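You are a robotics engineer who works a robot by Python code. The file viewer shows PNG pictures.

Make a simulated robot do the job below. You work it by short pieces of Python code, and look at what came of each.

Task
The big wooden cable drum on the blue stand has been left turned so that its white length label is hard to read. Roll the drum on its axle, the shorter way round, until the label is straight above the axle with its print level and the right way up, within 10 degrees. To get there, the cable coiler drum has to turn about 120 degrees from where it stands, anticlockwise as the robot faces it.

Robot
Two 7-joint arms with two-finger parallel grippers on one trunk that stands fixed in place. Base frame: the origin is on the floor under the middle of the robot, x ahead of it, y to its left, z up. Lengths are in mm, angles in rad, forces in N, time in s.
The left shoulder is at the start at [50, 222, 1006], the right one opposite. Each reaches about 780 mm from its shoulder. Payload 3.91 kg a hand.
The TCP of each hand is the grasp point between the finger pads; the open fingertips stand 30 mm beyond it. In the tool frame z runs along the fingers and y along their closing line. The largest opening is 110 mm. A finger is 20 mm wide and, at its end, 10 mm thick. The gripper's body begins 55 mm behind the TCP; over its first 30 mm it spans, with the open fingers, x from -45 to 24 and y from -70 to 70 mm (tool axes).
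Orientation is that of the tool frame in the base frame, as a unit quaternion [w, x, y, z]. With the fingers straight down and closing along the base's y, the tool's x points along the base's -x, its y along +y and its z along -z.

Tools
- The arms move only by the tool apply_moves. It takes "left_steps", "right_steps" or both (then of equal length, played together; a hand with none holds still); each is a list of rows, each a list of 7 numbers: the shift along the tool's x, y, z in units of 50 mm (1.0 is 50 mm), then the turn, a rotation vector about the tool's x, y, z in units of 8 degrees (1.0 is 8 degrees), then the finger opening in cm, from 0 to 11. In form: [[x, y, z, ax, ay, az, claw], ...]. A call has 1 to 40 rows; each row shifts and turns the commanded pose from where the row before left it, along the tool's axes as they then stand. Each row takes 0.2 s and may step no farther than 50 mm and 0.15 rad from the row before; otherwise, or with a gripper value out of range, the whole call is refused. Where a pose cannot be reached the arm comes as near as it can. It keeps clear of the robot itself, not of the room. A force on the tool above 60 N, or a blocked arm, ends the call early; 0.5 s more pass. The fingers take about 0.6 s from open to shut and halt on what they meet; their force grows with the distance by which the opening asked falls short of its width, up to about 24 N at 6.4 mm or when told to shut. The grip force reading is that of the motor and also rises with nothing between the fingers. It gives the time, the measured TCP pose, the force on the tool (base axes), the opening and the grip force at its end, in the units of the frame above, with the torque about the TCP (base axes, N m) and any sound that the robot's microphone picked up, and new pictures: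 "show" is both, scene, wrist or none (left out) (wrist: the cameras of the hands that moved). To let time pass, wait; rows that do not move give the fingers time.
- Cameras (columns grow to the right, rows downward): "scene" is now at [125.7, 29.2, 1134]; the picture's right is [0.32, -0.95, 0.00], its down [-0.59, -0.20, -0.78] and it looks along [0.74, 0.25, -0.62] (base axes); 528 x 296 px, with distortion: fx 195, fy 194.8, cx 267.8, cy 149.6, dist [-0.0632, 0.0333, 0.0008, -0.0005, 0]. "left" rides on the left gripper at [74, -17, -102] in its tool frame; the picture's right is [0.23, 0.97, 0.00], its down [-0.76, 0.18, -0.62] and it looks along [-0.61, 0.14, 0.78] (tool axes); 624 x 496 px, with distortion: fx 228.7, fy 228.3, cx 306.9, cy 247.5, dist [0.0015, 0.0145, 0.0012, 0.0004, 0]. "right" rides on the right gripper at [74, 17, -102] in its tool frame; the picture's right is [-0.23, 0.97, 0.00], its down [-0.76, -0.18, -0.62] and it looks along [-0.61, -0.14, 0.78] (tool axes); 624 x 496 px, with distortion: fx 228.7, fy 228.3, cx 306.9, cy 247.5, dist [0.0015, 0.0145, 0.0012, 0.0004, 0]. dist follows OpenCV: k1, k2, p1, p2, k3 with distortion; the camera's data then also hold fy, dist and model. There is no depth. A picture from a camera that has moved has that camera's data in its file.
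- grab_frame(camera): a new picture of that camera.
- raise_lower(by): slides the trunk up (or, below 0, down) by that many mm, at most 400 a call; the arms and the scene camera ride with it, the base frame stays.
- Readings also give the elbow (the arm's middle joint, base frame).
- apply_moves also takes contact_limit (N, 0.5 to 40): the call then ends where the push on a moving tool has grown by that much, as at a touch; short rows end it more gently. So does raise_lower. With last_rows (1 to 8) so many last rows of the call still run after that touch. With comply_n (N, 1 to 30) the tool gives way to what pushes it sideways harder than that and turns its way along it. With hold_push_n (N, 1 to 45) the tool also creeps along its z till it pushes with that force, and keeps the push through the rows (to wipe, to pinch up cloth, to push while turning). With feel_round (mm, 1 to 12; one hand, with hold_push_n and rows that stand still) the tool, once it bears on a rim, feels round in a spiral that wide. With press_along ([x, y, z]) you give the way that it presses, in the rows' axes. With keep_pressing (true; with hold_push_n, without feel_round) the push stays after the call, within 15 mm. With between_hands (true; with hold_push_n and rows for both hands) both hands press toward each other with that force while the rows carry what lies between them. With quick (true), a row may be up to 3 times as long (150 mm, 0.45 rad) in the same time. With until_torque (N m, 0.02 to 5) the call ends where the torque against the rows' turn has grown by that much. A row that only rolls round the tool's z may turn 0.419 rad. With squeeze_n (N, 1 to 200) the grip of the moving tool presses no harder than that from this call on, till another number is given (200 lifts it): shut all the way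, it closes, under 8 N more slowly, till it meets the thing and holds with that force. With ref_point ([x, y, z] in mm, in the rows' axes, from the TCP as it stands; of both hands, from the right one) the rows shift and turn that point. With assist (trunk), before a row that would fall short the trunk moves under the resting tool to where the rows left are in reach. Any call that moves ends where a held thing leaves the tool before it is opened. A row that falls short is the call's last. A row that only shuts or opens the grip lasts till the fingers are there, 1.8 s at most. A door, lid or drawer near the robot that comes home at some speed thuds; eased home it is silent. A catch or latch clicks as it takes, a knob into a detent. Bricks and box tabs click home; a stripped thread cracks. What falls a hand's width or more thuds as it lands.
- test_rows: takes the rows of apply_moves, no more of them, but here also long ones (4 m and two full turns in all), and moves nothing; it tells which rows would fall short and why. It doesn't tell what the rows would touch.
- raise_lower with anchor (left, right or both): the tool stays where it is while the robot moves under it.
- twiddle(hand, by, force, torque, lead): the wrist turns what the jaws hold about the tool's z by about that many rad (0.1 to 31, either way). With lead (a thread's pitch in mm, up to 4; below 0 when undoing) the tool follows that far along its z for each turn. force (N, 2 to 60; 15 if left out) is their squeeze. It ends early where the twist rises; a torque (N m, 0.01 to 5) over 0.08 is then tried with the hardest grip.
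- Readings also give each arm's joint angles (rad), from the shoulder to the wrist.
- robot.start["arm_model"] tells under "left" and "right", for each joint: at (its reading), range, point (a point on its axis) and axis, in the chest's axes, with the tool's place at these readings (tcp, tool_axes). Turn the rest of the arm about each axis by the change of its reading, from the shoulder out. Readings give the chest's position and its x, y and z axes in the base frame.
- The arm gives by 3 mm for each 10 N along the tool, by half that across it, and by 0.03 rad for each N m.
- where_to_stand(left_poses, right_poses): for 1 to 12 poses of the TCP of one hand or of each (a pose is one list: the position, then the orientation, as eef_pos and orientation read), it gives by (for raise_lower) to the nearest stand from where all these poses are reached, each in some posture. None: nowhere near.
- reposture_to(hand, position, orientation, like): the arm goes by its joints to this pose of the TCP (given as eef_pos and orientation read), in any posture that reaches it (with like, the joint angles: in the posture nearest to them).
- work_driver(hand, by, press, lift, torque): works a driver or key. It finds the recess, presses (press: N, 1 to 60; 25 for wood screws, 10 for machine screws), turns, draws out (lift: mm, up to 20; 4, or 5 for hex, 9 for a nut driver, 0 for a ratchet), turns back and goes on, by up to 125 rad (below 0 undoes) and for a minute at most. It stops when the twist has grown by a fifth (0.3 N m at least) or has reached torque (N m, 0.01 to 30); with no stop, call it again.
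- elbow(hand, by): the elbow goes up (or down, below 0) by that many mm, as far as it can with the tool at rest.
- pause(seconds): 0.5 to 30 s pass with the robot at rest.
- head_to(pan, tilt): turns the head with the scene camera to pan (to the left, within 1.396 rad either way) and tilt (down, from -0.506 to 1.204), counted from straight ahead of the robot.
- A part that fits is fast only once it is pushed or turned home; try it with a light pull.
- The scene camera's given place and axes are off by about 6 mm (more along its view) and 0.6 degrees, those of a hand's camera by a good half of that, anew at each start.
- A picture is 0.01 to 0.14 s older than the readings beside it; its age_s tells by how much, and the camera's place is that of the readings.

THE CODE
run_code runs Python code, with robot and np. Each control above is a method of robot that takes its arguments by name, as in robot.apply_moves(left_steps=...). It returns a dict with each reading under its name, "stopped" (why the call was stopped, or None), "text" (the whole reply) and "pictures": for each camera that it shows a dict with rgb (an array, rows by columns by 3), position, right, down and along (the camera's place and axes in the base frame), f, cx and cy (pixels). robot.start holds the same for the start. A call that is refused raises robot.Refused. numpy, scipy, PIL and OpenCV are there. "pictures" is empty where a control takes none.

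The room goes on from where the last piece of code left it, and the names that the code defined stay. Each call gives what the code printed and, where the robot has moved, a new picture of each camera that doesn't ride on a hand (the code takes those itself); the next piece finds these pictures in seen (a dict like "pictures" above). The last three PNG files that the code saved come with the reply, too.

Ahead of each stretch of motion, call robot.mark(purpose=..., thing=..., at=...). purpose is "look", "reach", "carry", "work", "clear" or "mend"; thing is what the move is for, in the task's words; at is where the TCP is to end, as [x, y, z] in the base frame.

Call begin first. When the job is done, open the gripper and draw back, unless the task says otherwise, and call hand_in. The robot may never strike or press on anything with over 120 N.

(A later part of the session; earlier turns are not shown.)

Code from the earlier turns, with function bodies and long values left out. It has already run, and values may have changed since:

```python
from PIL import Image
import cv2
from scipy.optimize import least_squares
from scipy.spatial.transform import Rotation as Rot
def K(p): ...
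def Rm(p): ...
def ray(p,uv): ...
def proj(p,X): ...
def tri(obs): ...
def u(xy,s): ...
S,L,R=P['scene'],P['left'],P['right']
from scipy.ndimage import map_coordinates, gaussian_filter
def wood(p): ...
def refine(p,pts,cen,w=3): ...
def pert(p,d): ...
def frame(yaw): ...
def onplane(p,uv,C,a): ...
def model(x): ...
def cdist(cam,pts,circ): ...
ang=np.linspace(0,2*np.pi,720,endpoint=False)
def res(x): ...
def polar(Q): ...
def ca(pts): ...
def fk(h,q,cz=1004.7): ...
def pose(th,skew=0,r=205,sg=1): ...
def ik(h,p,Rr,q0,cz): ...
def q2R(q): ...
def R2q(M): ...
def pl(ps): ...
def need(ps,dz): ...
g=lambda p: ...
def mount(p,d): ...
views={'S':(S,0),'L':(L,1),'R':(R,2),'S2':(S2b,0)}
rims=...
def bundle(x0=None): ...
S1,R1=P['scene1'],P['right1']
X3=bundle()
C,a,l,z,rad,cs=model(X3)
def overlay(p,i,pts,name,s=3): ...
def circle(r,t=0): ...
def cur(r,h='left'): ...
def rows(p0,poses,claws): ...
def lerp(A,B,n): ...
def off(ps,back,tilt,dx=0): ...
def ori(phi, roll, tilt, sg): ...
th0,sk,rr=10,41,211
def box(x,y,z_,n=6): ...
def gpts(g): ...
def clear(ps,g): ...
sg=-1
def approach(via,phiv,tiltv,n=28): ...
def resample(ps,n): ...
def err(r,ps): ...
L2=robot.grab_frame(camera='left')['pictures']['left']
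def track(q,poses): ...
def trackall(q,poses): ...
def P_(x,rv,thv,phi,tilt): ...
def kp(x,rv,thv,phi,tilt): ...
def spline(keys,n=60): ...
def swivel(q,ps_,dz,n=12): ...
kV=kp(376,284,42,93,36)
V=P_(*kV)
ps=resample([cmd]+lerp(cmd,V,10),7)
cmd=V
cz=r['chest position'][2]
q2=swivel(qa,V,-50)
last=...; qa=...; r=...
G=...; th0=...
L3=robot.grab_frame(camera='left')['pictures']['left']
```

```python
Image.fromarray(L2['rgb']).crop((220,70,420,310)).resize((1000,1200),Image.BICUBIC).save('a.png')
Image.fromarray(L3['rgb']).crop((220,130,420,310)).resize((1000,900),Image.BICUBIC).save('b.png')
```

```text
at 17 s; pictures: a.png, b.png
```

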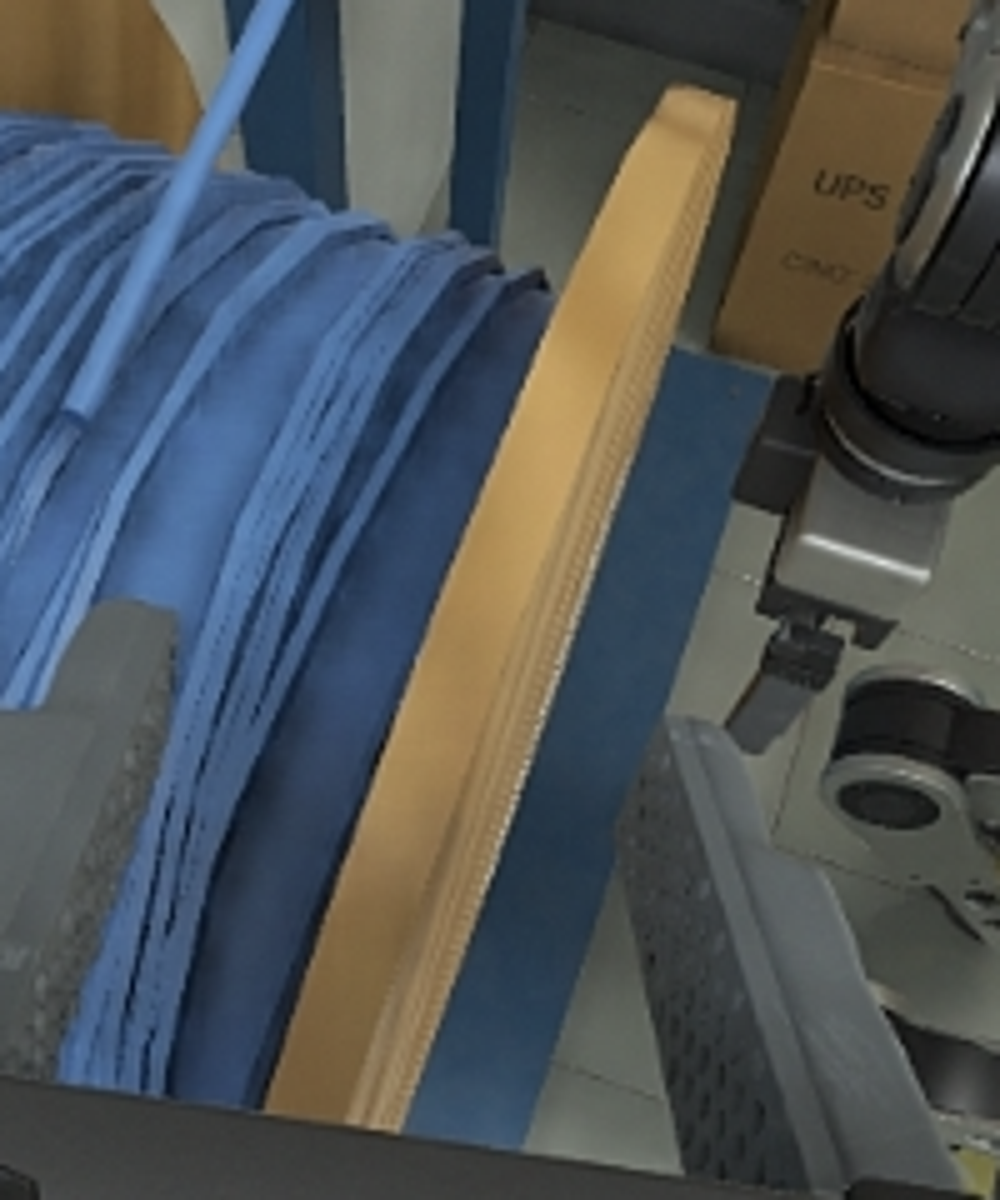

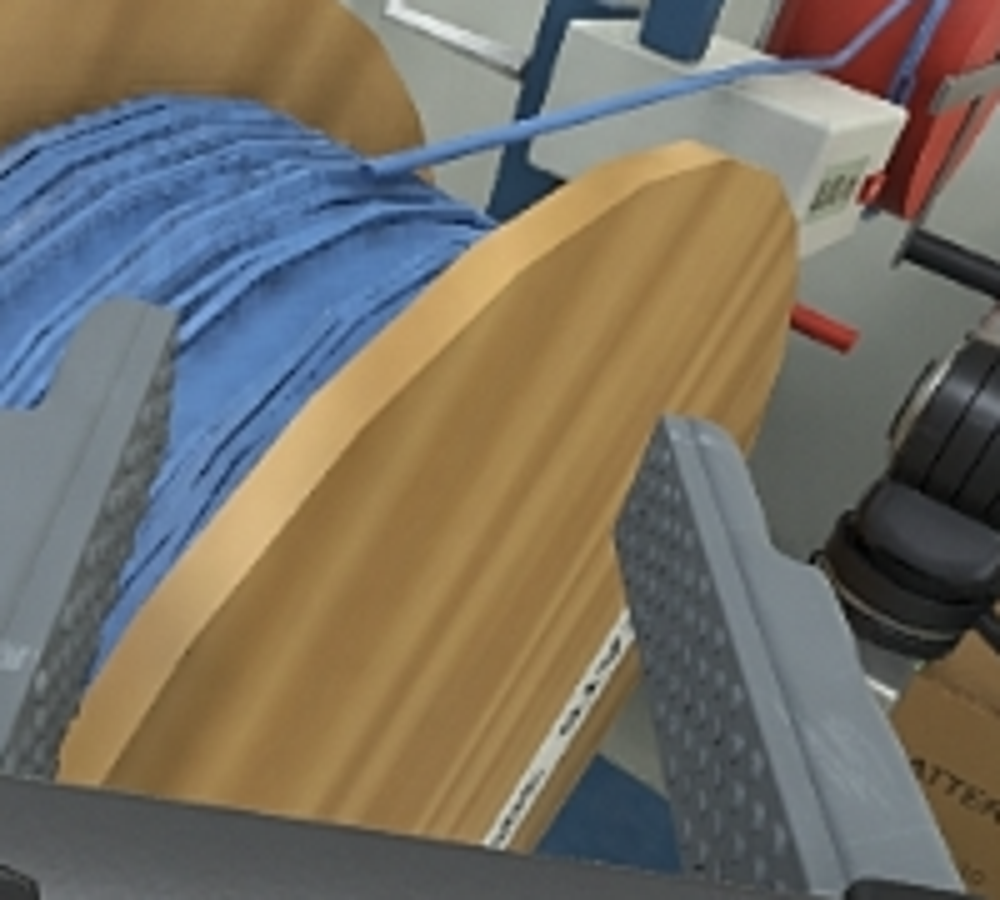

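```python
views['L2']=(L2,1);views['L3']=(L3,1)
c2=lambda p:u(p,5)+[220,70];c3=lambda p:u(p,5)+[220,130]
rims['L2']=c2([(345,1115),(455,800),(570,460),(660,230),(730,97),(700,240),(640,435),(470,935),(410,1115)])
rims['L3']=c3([(105,782),(185,655),(350,447),(490,305),(615,205),(725,158),(775,175),(798,240),(790,320),(765,410),(620,720),(545,835)])
X3=bundle();C,a,l,z,rad,cs=model(X3)
bk2=c2([(268,1108),(355,835),(455,565),(553,310),(628,155)]);bk3=c3([(130,630),(305,405),(460,258),(575,180),(650,150)])
for t in [9,10,11,12,13,14]:
    circ=C+t*a+rad*(np.outer(np.cos(ang),z)+np.outer(np.sin(ang),l))
    print(t,np.round(cdist(mount(L2,X3[15:21]),bk2,circ),1),np.round(cdist(mount(L3,X3[15:21]),bk3,circ),1))
pT,MT=cur(last)
for cam in [L3,mount(L3,X3[15:21])]:
    print((onplane(cam,c3([(177,312),(665,417)]),pT+30*MT[:,2],MT[:,2])-pT)@MT)
```

```text
[427.728 207.795 775.614  -0.004 218.796  -2.099 110.092 199.142  49.505]
[0.739 0.597 0.941 0.002 0.311 0.003 0.413 0.734 0.546]
[  -0.212 -120.241]
[[ 0.66   5.309 -7.485 -0.003 -0.003  0.005]
 [ 0.6   -1.17   4.776 -0.004  0.005  0.005]
 [-3.675 -2.591 11.16  -0.001  0.007 -0.004]]
[[ 364.46   410.984   23.923]
 [ 688.55   412.858   21.473]
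 [ 689.961 -725.602    9.753]
 [ 325.357  448.755   19.434]
 [ 363.892 -721.505    9.13 ]
 [ 322.632 -748.784   15.942]
 [ 466.148 -348.387  800.355]
 [ 461.051 -193.848  933.873]
 [ 311.18    18.502 1012.224]]
(np.float64(57.92532960032438), 219)
[-0.8 -0.7  0.5  0.3 -0.1  0.5  0.5  0.5  0.4 -0.3 -0.  -0.3  1.4 -0.1 -0.2 -0.8  0.5  0.1  0.8  0.2  1.2  0.4 -0.2  0.3  0.9  0.2  0.7 -0.2 -0.2
 -0.1 -0.9 -0.2  0.2  0.8  4.  -0.6 -0.3 -0.1  1.9  0.6  0.1 -0.4 -0.7  1.9 -1.   1.4 -3.2  1.1  0.  -0.   0.1  0.2  0.1  0.2 -1.2 -0.  -0.4 -0.3
 -0.4  0.1  0.5 -0.3 -0.5 -0.1 -0.1  0.1  0.6 -0.2  0.2  1.2 -0.6 -1.  -0.3 -1.3 -1.6  0.1 -1.4  0.1  0.4 -0.1  1.4  0.8 -0.9  0.3 -0.1 -0.9  1.6
  1.5 -0.4  0.   0.  -0.3  1.1 -0.3  0.7 -0.2 -1.  -0.6  0.5  0.2 -0.  -0.2 -0.2  0.8  0.   0.8 -0.9  0.  -0.7 -0.3 -0.5  0.3 -0.2 -0.5 -0.2  0.5
 -0.2  2.   0.3  2.2 -0.2 -2.  -1.2  1.1  0.7 -0.3 -0.6  0.4 -0.3  0.5  1.2  0.8  0.4  0.1 -0.7 -0.5  0.5  0.5  0.4  0.6 -0.1  1.1 -0.3 -0.8  0.5
  1.7  0.2  0.2  0.9  0.4  0.   0.1  0.6  0.7  1.4 -0.2 -0.5 -0.1 -0.1  0.8  0.  -0.1 -0.1 -0.  -1.  -0.1 -0.   0.5  0.4 -1.4 -1.   0.5  1.2 -0.2
  0.6 -0.3  0.1  0.   0.2 -0.1  0.4  0.7 -0.7  0.1  0.6  0.3  0.7 -0.7  0.7 -0.1  1.   1.5  0.2  0.  -0.1  0.1  0.2  0.  -0.1  0.   0.1  0.2  1.3
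 -0.9 -0.4 -0.4  0.6  0.3 -0.5  1.  -1.   1.2  1.3 -1.5 -1.1  2.3 -0.2  1.6 -1. ]
9 [3.  3.6 3.1 3.5 2.6] [3.2 3.5 2.6 1.7 0.9]
10 [1.7 2.3 1.7 2.3 1.5] [2.2 2.6 1.8 1.  0.3]
11 [0.4 0.9 0.4 1.  0.4] [ 1.2  1.6  1.   0.3 -0.1]
12 [-0.9 -0.5 -1.  -0.2 -0.7] [ 0.2  0.7  0.1 -0.3 -0.6]
13 [-2.3 -1.8 -2.3 -1.4 -1.8] [-0.8 -0.3 -0.7 -1.  -1.1]
14 [-3.6 -3.2 -3.6 -2.7 -2.9] [-1.8 -1.2 -1.5 -1.7 -1.5]
[[  6.376 -35.397  30.   ]
 [  6.098  28.346  30.   ]]
[[  6.476 -32.823  30.   ]
 [  5.895  28.944  30.   ]]
at 17 s; pictures: none, as the robot has not moved
```

```python
Cm=np.array([432.5,208,776.3]);th0=0;rr=210.5
G=pose(th0,sk,rr,sg)
bk=resample([V]+spline([kV,kp(415,267,30,75,19),kp(432.5,208.8,th0,th0+sk,0)])[:-1]+[G],12)
print([min(clear(q,60).values()) for q in bk])
robot.mark(purpose="reach",thing="cable drum's front flange rim",at=[float(v) for v in G[0]])
r=robot.apply_moves(left_steps=rows(cmd,bk,[6]*9+[5.3,4.6,4]));last=r;cmd=G;print(r['text']);print(err(r,cmd))
L4=robot.grab_frame(camera='left')['pictures']['left']
Image.fromarray(L4['rgb']).crop((220,110,420,310)).resize((1000,1000),Image.BICUBIC).save('a.png')
print(robot.test_rows(left_steps=rows(cmd,[pose(th0+d,sk,rr,sg) for d in np.arange(1,41)*3.1],0))['text'])
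```

```text
[52, 48, 41, 35, 30, 25, 22, 21, 21, 22, 13, 8]
time_s: 19.5
left_eef_pos: [433.6, 207.9, 986.3]
left_orientation: [-0.248, -0.66, 0.665, -0.247]
left_contact_force: [0.4, 0.0, 0.5]
left_torque: [0.0, 0.0, -0.02]
left_finger_gap: 40.2
left_finger_force: 0.0
left_joint angles: [2.019, 0.714, -1.065, 1.119, 2.236, -1.953, 2.471]
left_elbow: [262.3, 401.9, 912.2]
right_eef_pos: [339.1, 22.7, 720.5]
right_orientation: [0.0, 0.0, 1.0, 0.0]
right_contact_force: [-1.1, 0.3, 0.8]
right_torque: [0.01, 0.0, -0.01]
right_finger_gap: 109.8
right_finger_force: 0.0
right_joint angles: [1.897, 0.213, -1.536, 1.801, -1.237, 1.597, -1.543]
right_elbow: [326.5, -266.0, 897.3]
left joints allow a turn about the tool's z of: [5.411, -0.524]
trunk travel left (down, up): [-43.0, 440.0]
chest position: [0.1, 0.2, 801.4]
chest axes: [[1.0, 0.0, -0.0001], [0.0, 1.0, -0.0001], [0.0001, 0.0001, 1.0]]
head pan, tilt: [0.499, 0.349]
(array([ 1.1, -0.1, -0.5]), array([ 0.001, -0.001, -0.003]))
every row is in reach
at 19 s; pictures: scene, a.png
```

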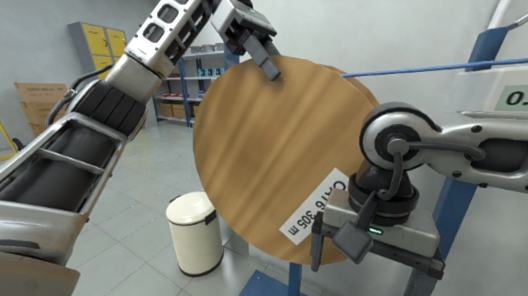

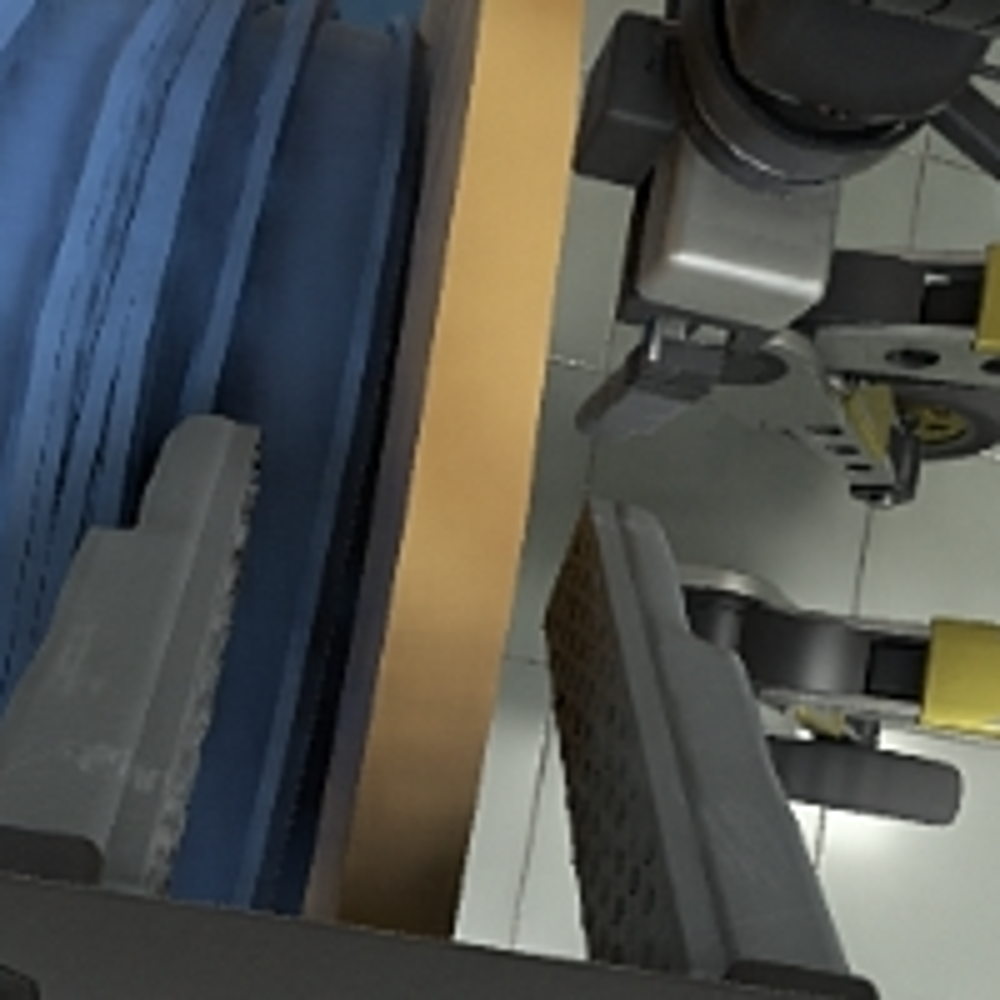

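```python
robot.mark(purpose="reach",thing="cable drum's front flange rim",at=[float(v) for v in G[0]])
r=robot.apply_moves(left_steps=[[0,0,0,0,0,0,0]]);last=r
def brief(r): print({k:r[k] for k in ['stopped','time_s','left_eef_pos','left_contact_force','left_torque','left_finger_gap','left_finger_force','left_joint angles']},err(r,cmd),[ln for ln in r['text'].split('\n') if 'sound' in ln or 'heard' in ln])
brief(r)
```

```text
{'stopped': None, 'time_s': 20.0, 'left_eef_pos': [430.6, 208.3, 987.4], 'left_contact_force': [-6.6, 0.2, -0.2], 'left_torque': [0.01, 0.04, 0.24], 'left_finger_gap': 12.0, 'left_finger_force': 24.3, 'left_joint angles': [2.019, 0.717, -1.063, 1.127, 2.238, -1.953, 2.48]} (array([-1.9,  0.3,  0.6]), array([ 0.004, -0.002,  0.002])) []
at 20 s; pictures: scene
```

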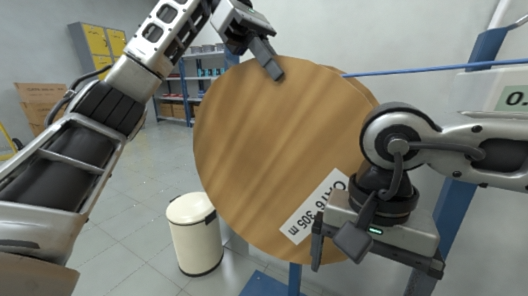

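```python
Cm=np.array([430.3,208,776.3])
def arcrows(t0,t1,n):
    w=np.ones(n);w[:3]=[.25,.55,.85];w[-3:]=[.85,.55,.25];return [pose(t0+(t1-t0)*s,sk,rr,sg) for s in np.cumsum(w)/w.sum()]
robot.mark(purpose="work",thing="cable drum",at=[float(v) for v in pose(120.2,sk,rr,sg)[0]])
ps=arcrows(0,30,10)
r=robot.apply_moves(left_steps=rows(cmd,ps,0));last=r;cmd=ps[-1];brief(r)
def labelpts(turn):
    x=X3.copy();x[5]+=np.radians(turn);return list(model(x)[5].values())
S5=robot.grab_frame(camera='scene')['pictures']['scene'];overlay(S5,0,np.r_[circle(rad),labelpts(30)],'a.png')
print(robot.test_rows(left_steps=rows(cmd,arcrows(30,120.5,23),0))['text'])
```

```text
{'stopped': None, 'time_s': 22.5, 'left_eef_pos': [430.7, 312.8, 959.8], 'left_contact_force': [-0.5, -2.0, 1.2], 'left_torque': [-0.09, 0.03, 0.01], 'left_finger_gap': 12.1, 'left_finger_force': 23.7, 'left_joint angles': [1.679, 1.028, -0.857, 1.127, 2.55, -1.803, 2.281]} (array([ 0. , -0.4,  1.2]), array([-0.003, -0.001,  0.005])) []
every row is in reach
at 22 s; pictures: scene, a.png
```

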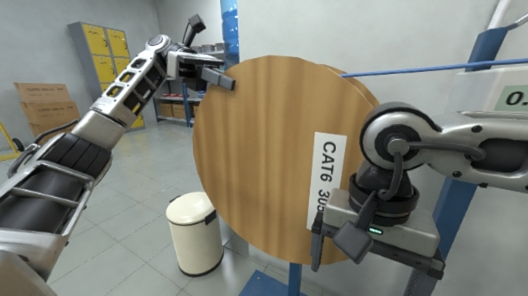

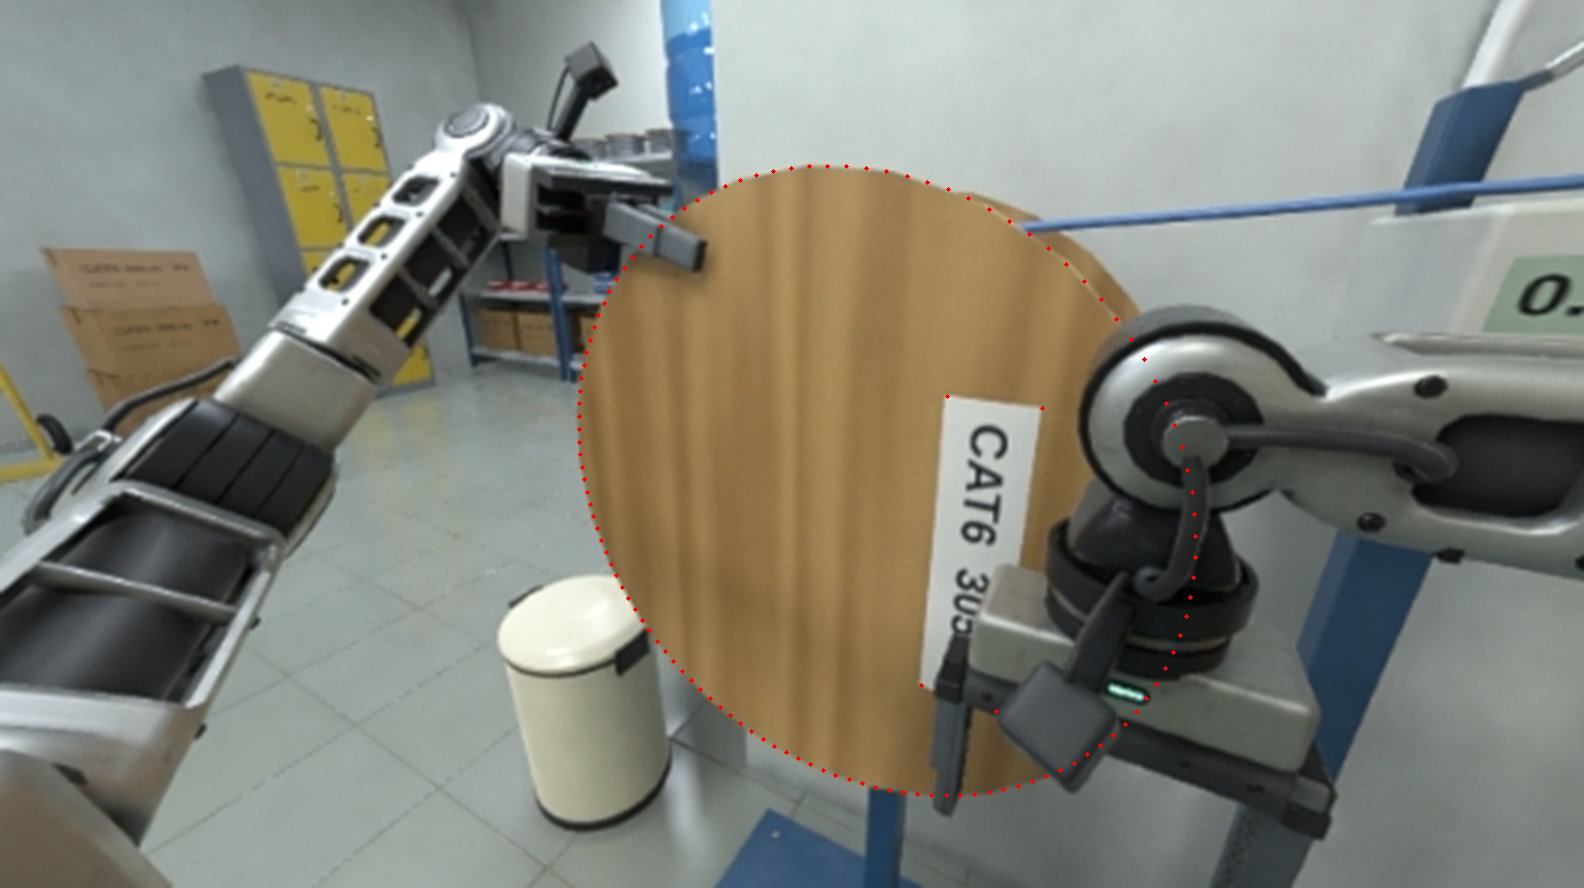

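```python
binp,_=tri([(S,u((512,535),3)),(S1,u((577,618),3)),(L,u((797,478),2))]);print('bin lid',binp)
ps=arcrows(30,120.3,23)
dmin=min(np.linalg.norm(p-190*M[:,2]-binp) for p,M in ps);print(dmin);assert dmin>260
r=robot.apply_moves(left_steps=rows(cmd,ps,0));last=r;cmd=ps[-1];brief(r)
S6=robot.grab_frame(camera='scene')['pictures']['scene'];overlay(S6,0,np.r_[circle(rad),labelpts(120.24)],'a.png')
```

```text
bin lid [626.227 742.374 387.268]
346.25545841637853
{'stopped': None, 'time_s': 27.4, 'left_eef_pos': [431.5, 387.8, 672.7], 'left_contact_force': [0.7, -5.9, 7.1], 'left_torque': [-0.36, -0.01, -0.06], 'left_finger_gap': 12.1, 'left_finger_force': 24.0, 'left_joint angles': [0.487, 0.162, 0.656, 0.949, 2.704, -1.883, 2.142]} (array([ 0.5, -1.9,  2.6]), array([-0.015, -0.002,  0.005])) []
at 27 s; pictures: scene, a.png
```

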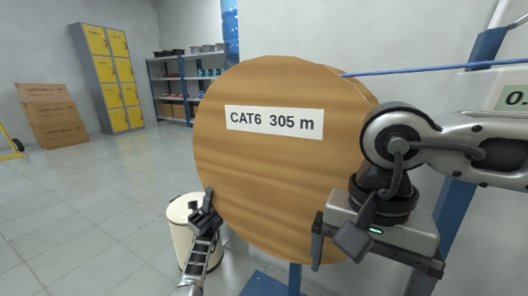

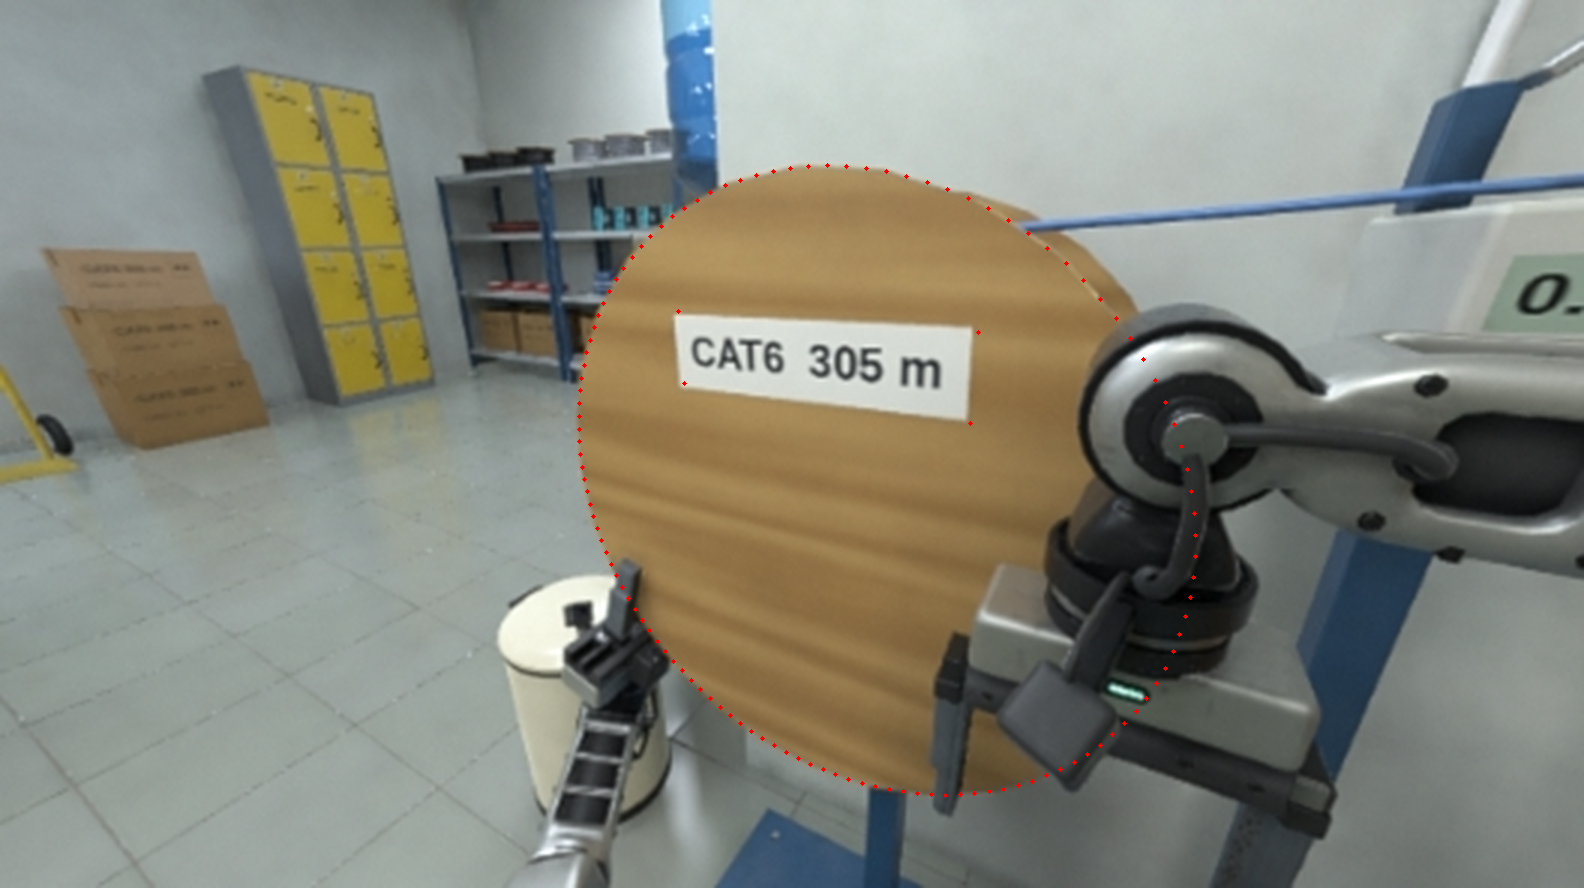

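```python
def labang(p):
    im=p['rgb'].astype(float);m=np.zeros(im.shape[:2],np.uint8)
    big=cv2.resize(p['rgb'][...,2],None,fx=4,fy=4,interpolation=cv2.INTER_CUBIC);m=np.zeros_like(big)
    m[90*4:155*4,216*4:338*4]=big[90*4:155*4,216*4:338*4]>135
    c=max(cv2.findContours(m,cv2.RETR_EXTERNAL,cv2.CHAIN_APPROX_NONE)[0],key=cv2.contourArea)[:,0]
    Q=onplane(mount(p,X3[9:15]),u(c,4),C,a)-C;mm=cv2.moments(np.c_[-Q@l,Q@z].astype(np.float32))
    cx,cy=mm['m10']/mm['m00'],mm['m01']/mm['m00']
    return dict(centre=(round(cx,1),round(cy,1)),pos_deg=round(np.degrees(np.arctan2(-cx,cy)),2),tilt_deg=round(np.degrees(.5*np.arctan2(2*mm['mu11'],mm['mu20']-mm['mu02'])),2))
print(labang(S6))
out=resample([cmd]+spline([kp(431,211.4,120.7,161.3,0),kp(425,255,121,160,14),kp(395,285,118,156,22),kp(315,295,114,150,24)]),10)
cl=[6]*7+[7.5,9.5,11]
print([min(clear(q,10*c).values()) for q,c in zip(out,cl)],out[-1][0])
rw=[[0,0,0,0,0,0,6]]+rows(cmd,out,cl);print(np.array(rw).round(2))
print(robot.test_rows(left_steps=rw)['text'])
```

```text
{'centre': (-3.9, 109.8), 'pos_deg': np.float64(2.03), 'tilt_deg': np.float64(1.25)}
[16, 21, 23, 29, 39, 48, 57, 68, 76, 79] [315.    477.496 658.013]
[[ 0.    0.    0.    0.    0.    0.    6.  ]
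 [ 0.09  0.   -0.12  0.31 -0.    0.03  6.  ]
 [ 0.17  0.02 -0.22  0.58 -0.04  0.    6.  ]
 [ 0.21  0.03 -0.27  0.66 -0.08  0.01  6.  ]
 [ 0.24  0.09 -0.25  0.59 -0.14  0.04  6.  ]
 [ 0.28  0.22 -0.19  0.44 -0.22  0.07  6.  ]
 [ 0.22  0.35 -0.16  0.23 -0.24  0.1   6.  ]
 [ 0.15  0.41 -0.16  0.11 -0.2   0.09  6.  ]
 [ 0.11  0.43 -0.15  0.06 -0.18  0.08  7.5 ]
 [ 0.08  0.35 -0.12  0.02 -0.14  0.06  9.5 ]
 [ 0.03  0.18 -0.05  0.   -0.07  0.03 11.  ]]
every row is in reach
at 27 s; pictures: scene
```

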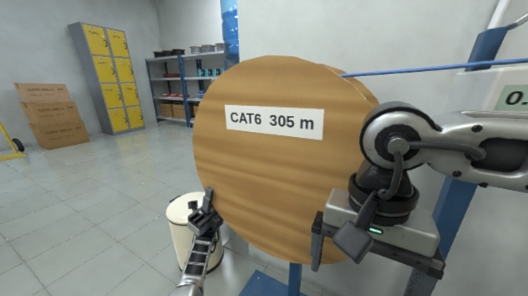

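```python
robot.mark(purpose="clear",thing="cable drum",at=[float(v) for v in out[-1][0]])
r=robot.apply_moves(left_steps=rw);last=r;cmd=out[-1];brief(r)
print(labang(robot.grab_frame(camera='scene')['pictures']['scene']))
r=robot.pause(seconds=1.5);print(r['right_contact_force'],r['left_contact_force'],r['right_eef_pos'])
S7=robot.grab_frame(camera='scene')['pictures']['scene'];print(labang(S7))
Image.fromarray(S7['rgb']).resize((1584,888),Image.LANCZOS).save('a.png')
print(clear(cur(r,'right'),110),clear(cur(r),110))
```

```text
{'stopped': None, 'time_s': 31.2, 'left_eef_pos': [317.8, 475.7, 659.0], 'left_contact_force': [-0.4, 0.6, 0.6], 'left_torque': [0.04, 0.01, -0.01], 'left_finger_gap': 110.1, 'left_finger_force': 0.1, 'left_joint angles': [0.051, 0.3, 0.935, 1.321, 2.635, -1.693, 2.384]} (array([ 2.8, -1.8,  1. ]), array([-0.003,  0.001, -0.002])) []
{'centre': (-4.1, 109.7), 'pos_deg': np.float64(2.13), 'tilt_deg': np.float64(1.38)}
[0.5, 0.6, 0.6] [0.1, -0.4, 0.5] [339.1, 22.6, 720.5]
{'centre': (-4.0, 109.7), 'pos_deg': np.float64(2.09), 'tilt_deg': np.float64(1.39)}
{'fing': 78, 'body': 38, 'cam': 138} {'fing': 75, 'body': 137, 'cam': 207}
at 33 s; pictures: scene, a.png
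```

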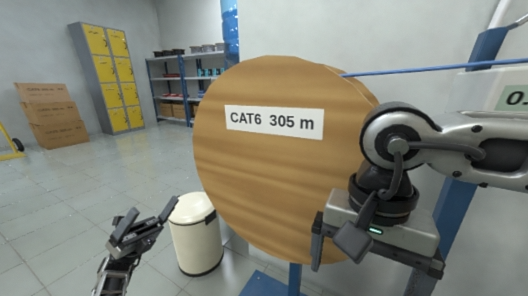

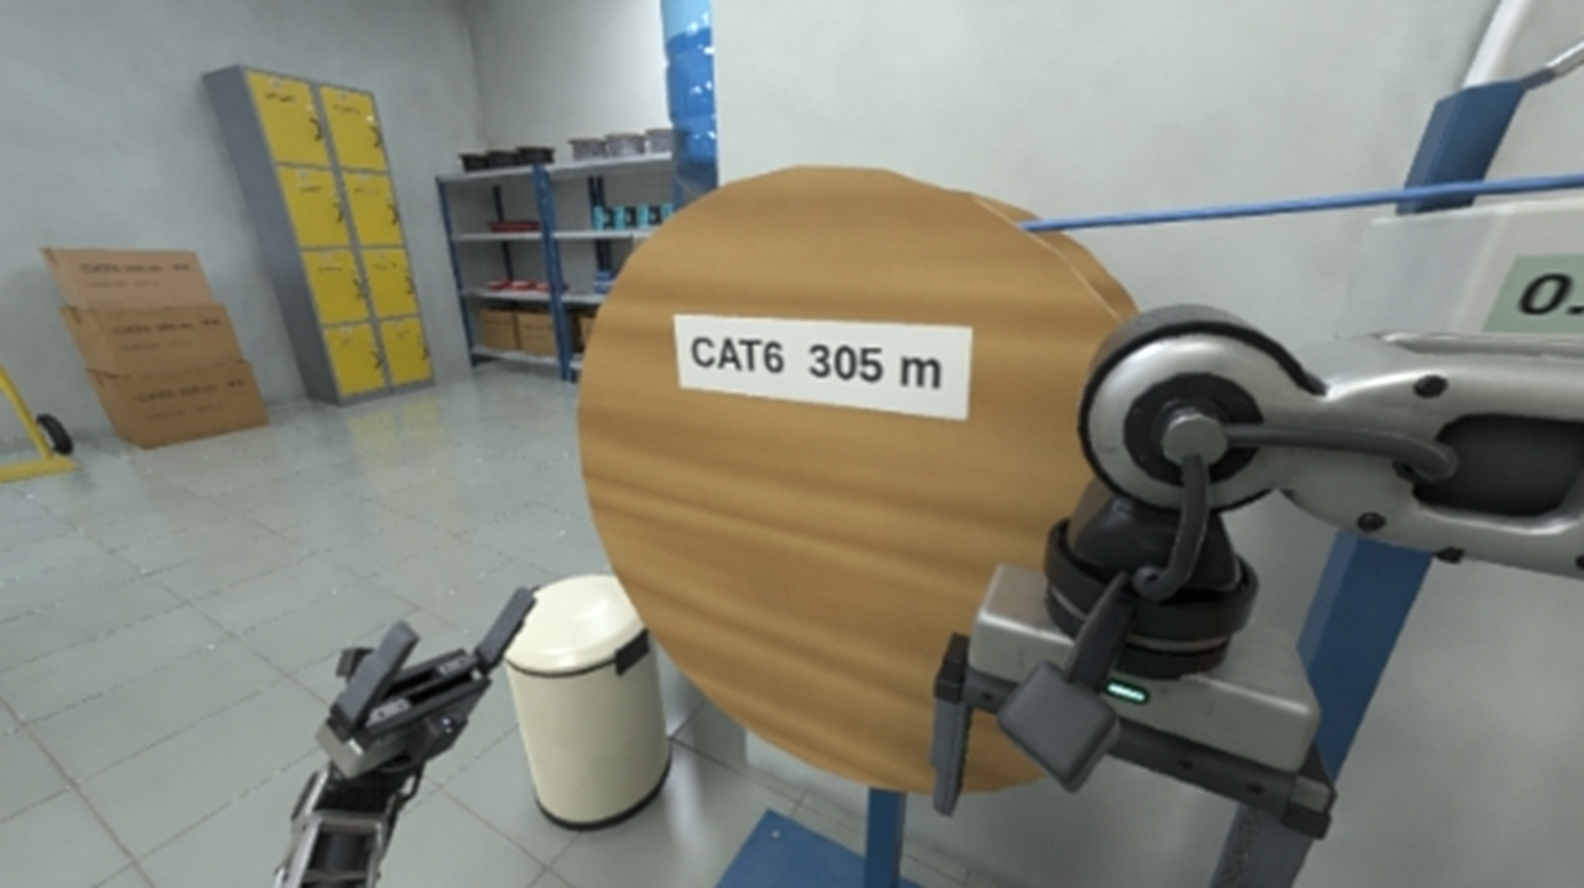

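```python
pr=cur(r,'right');tg=(pr[0]+[-45,-25,0],pr[1])
rw=rows(pr,[(pr[0]+(tg[0]-pr[0])*s,pr[1]) for s in (.25,.75,1)],11)
t=robot.test_rows(right_steps=rw)['text'];print(t);assert 'every' in t
robot.mark(purpose="clear",thing="cable drum",at=[float(v) for v in tg[0]])
r=robot.apply_moves(right_steps=rw);print(r['stopped'],r['right_eef_pos'],r['right_elbow'],r['right_contact_force'],clear(cur(r,'right'),110))
print(labang(robot.grab_frame(camera='scene')['pictures']['scene']))
```

```text
every row is in reach
None [294.3, -4.1, 718.8] [325.1, -291.1, 898.7] [0.2, -0.4, 0.6] {'fing': 123, 'body': 83, 'cam': 183}
{'centre': (-4.0, 109.7), 'pos_deg': np.float64(2.08), 'tilt_deg': np.float64(1.37)}
at 34 s; pictures: scene
```

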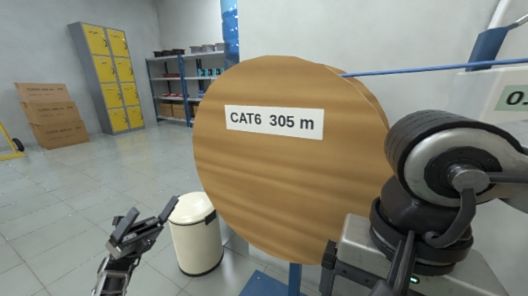

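Request:
hand_in()

```text
Handed in.
```

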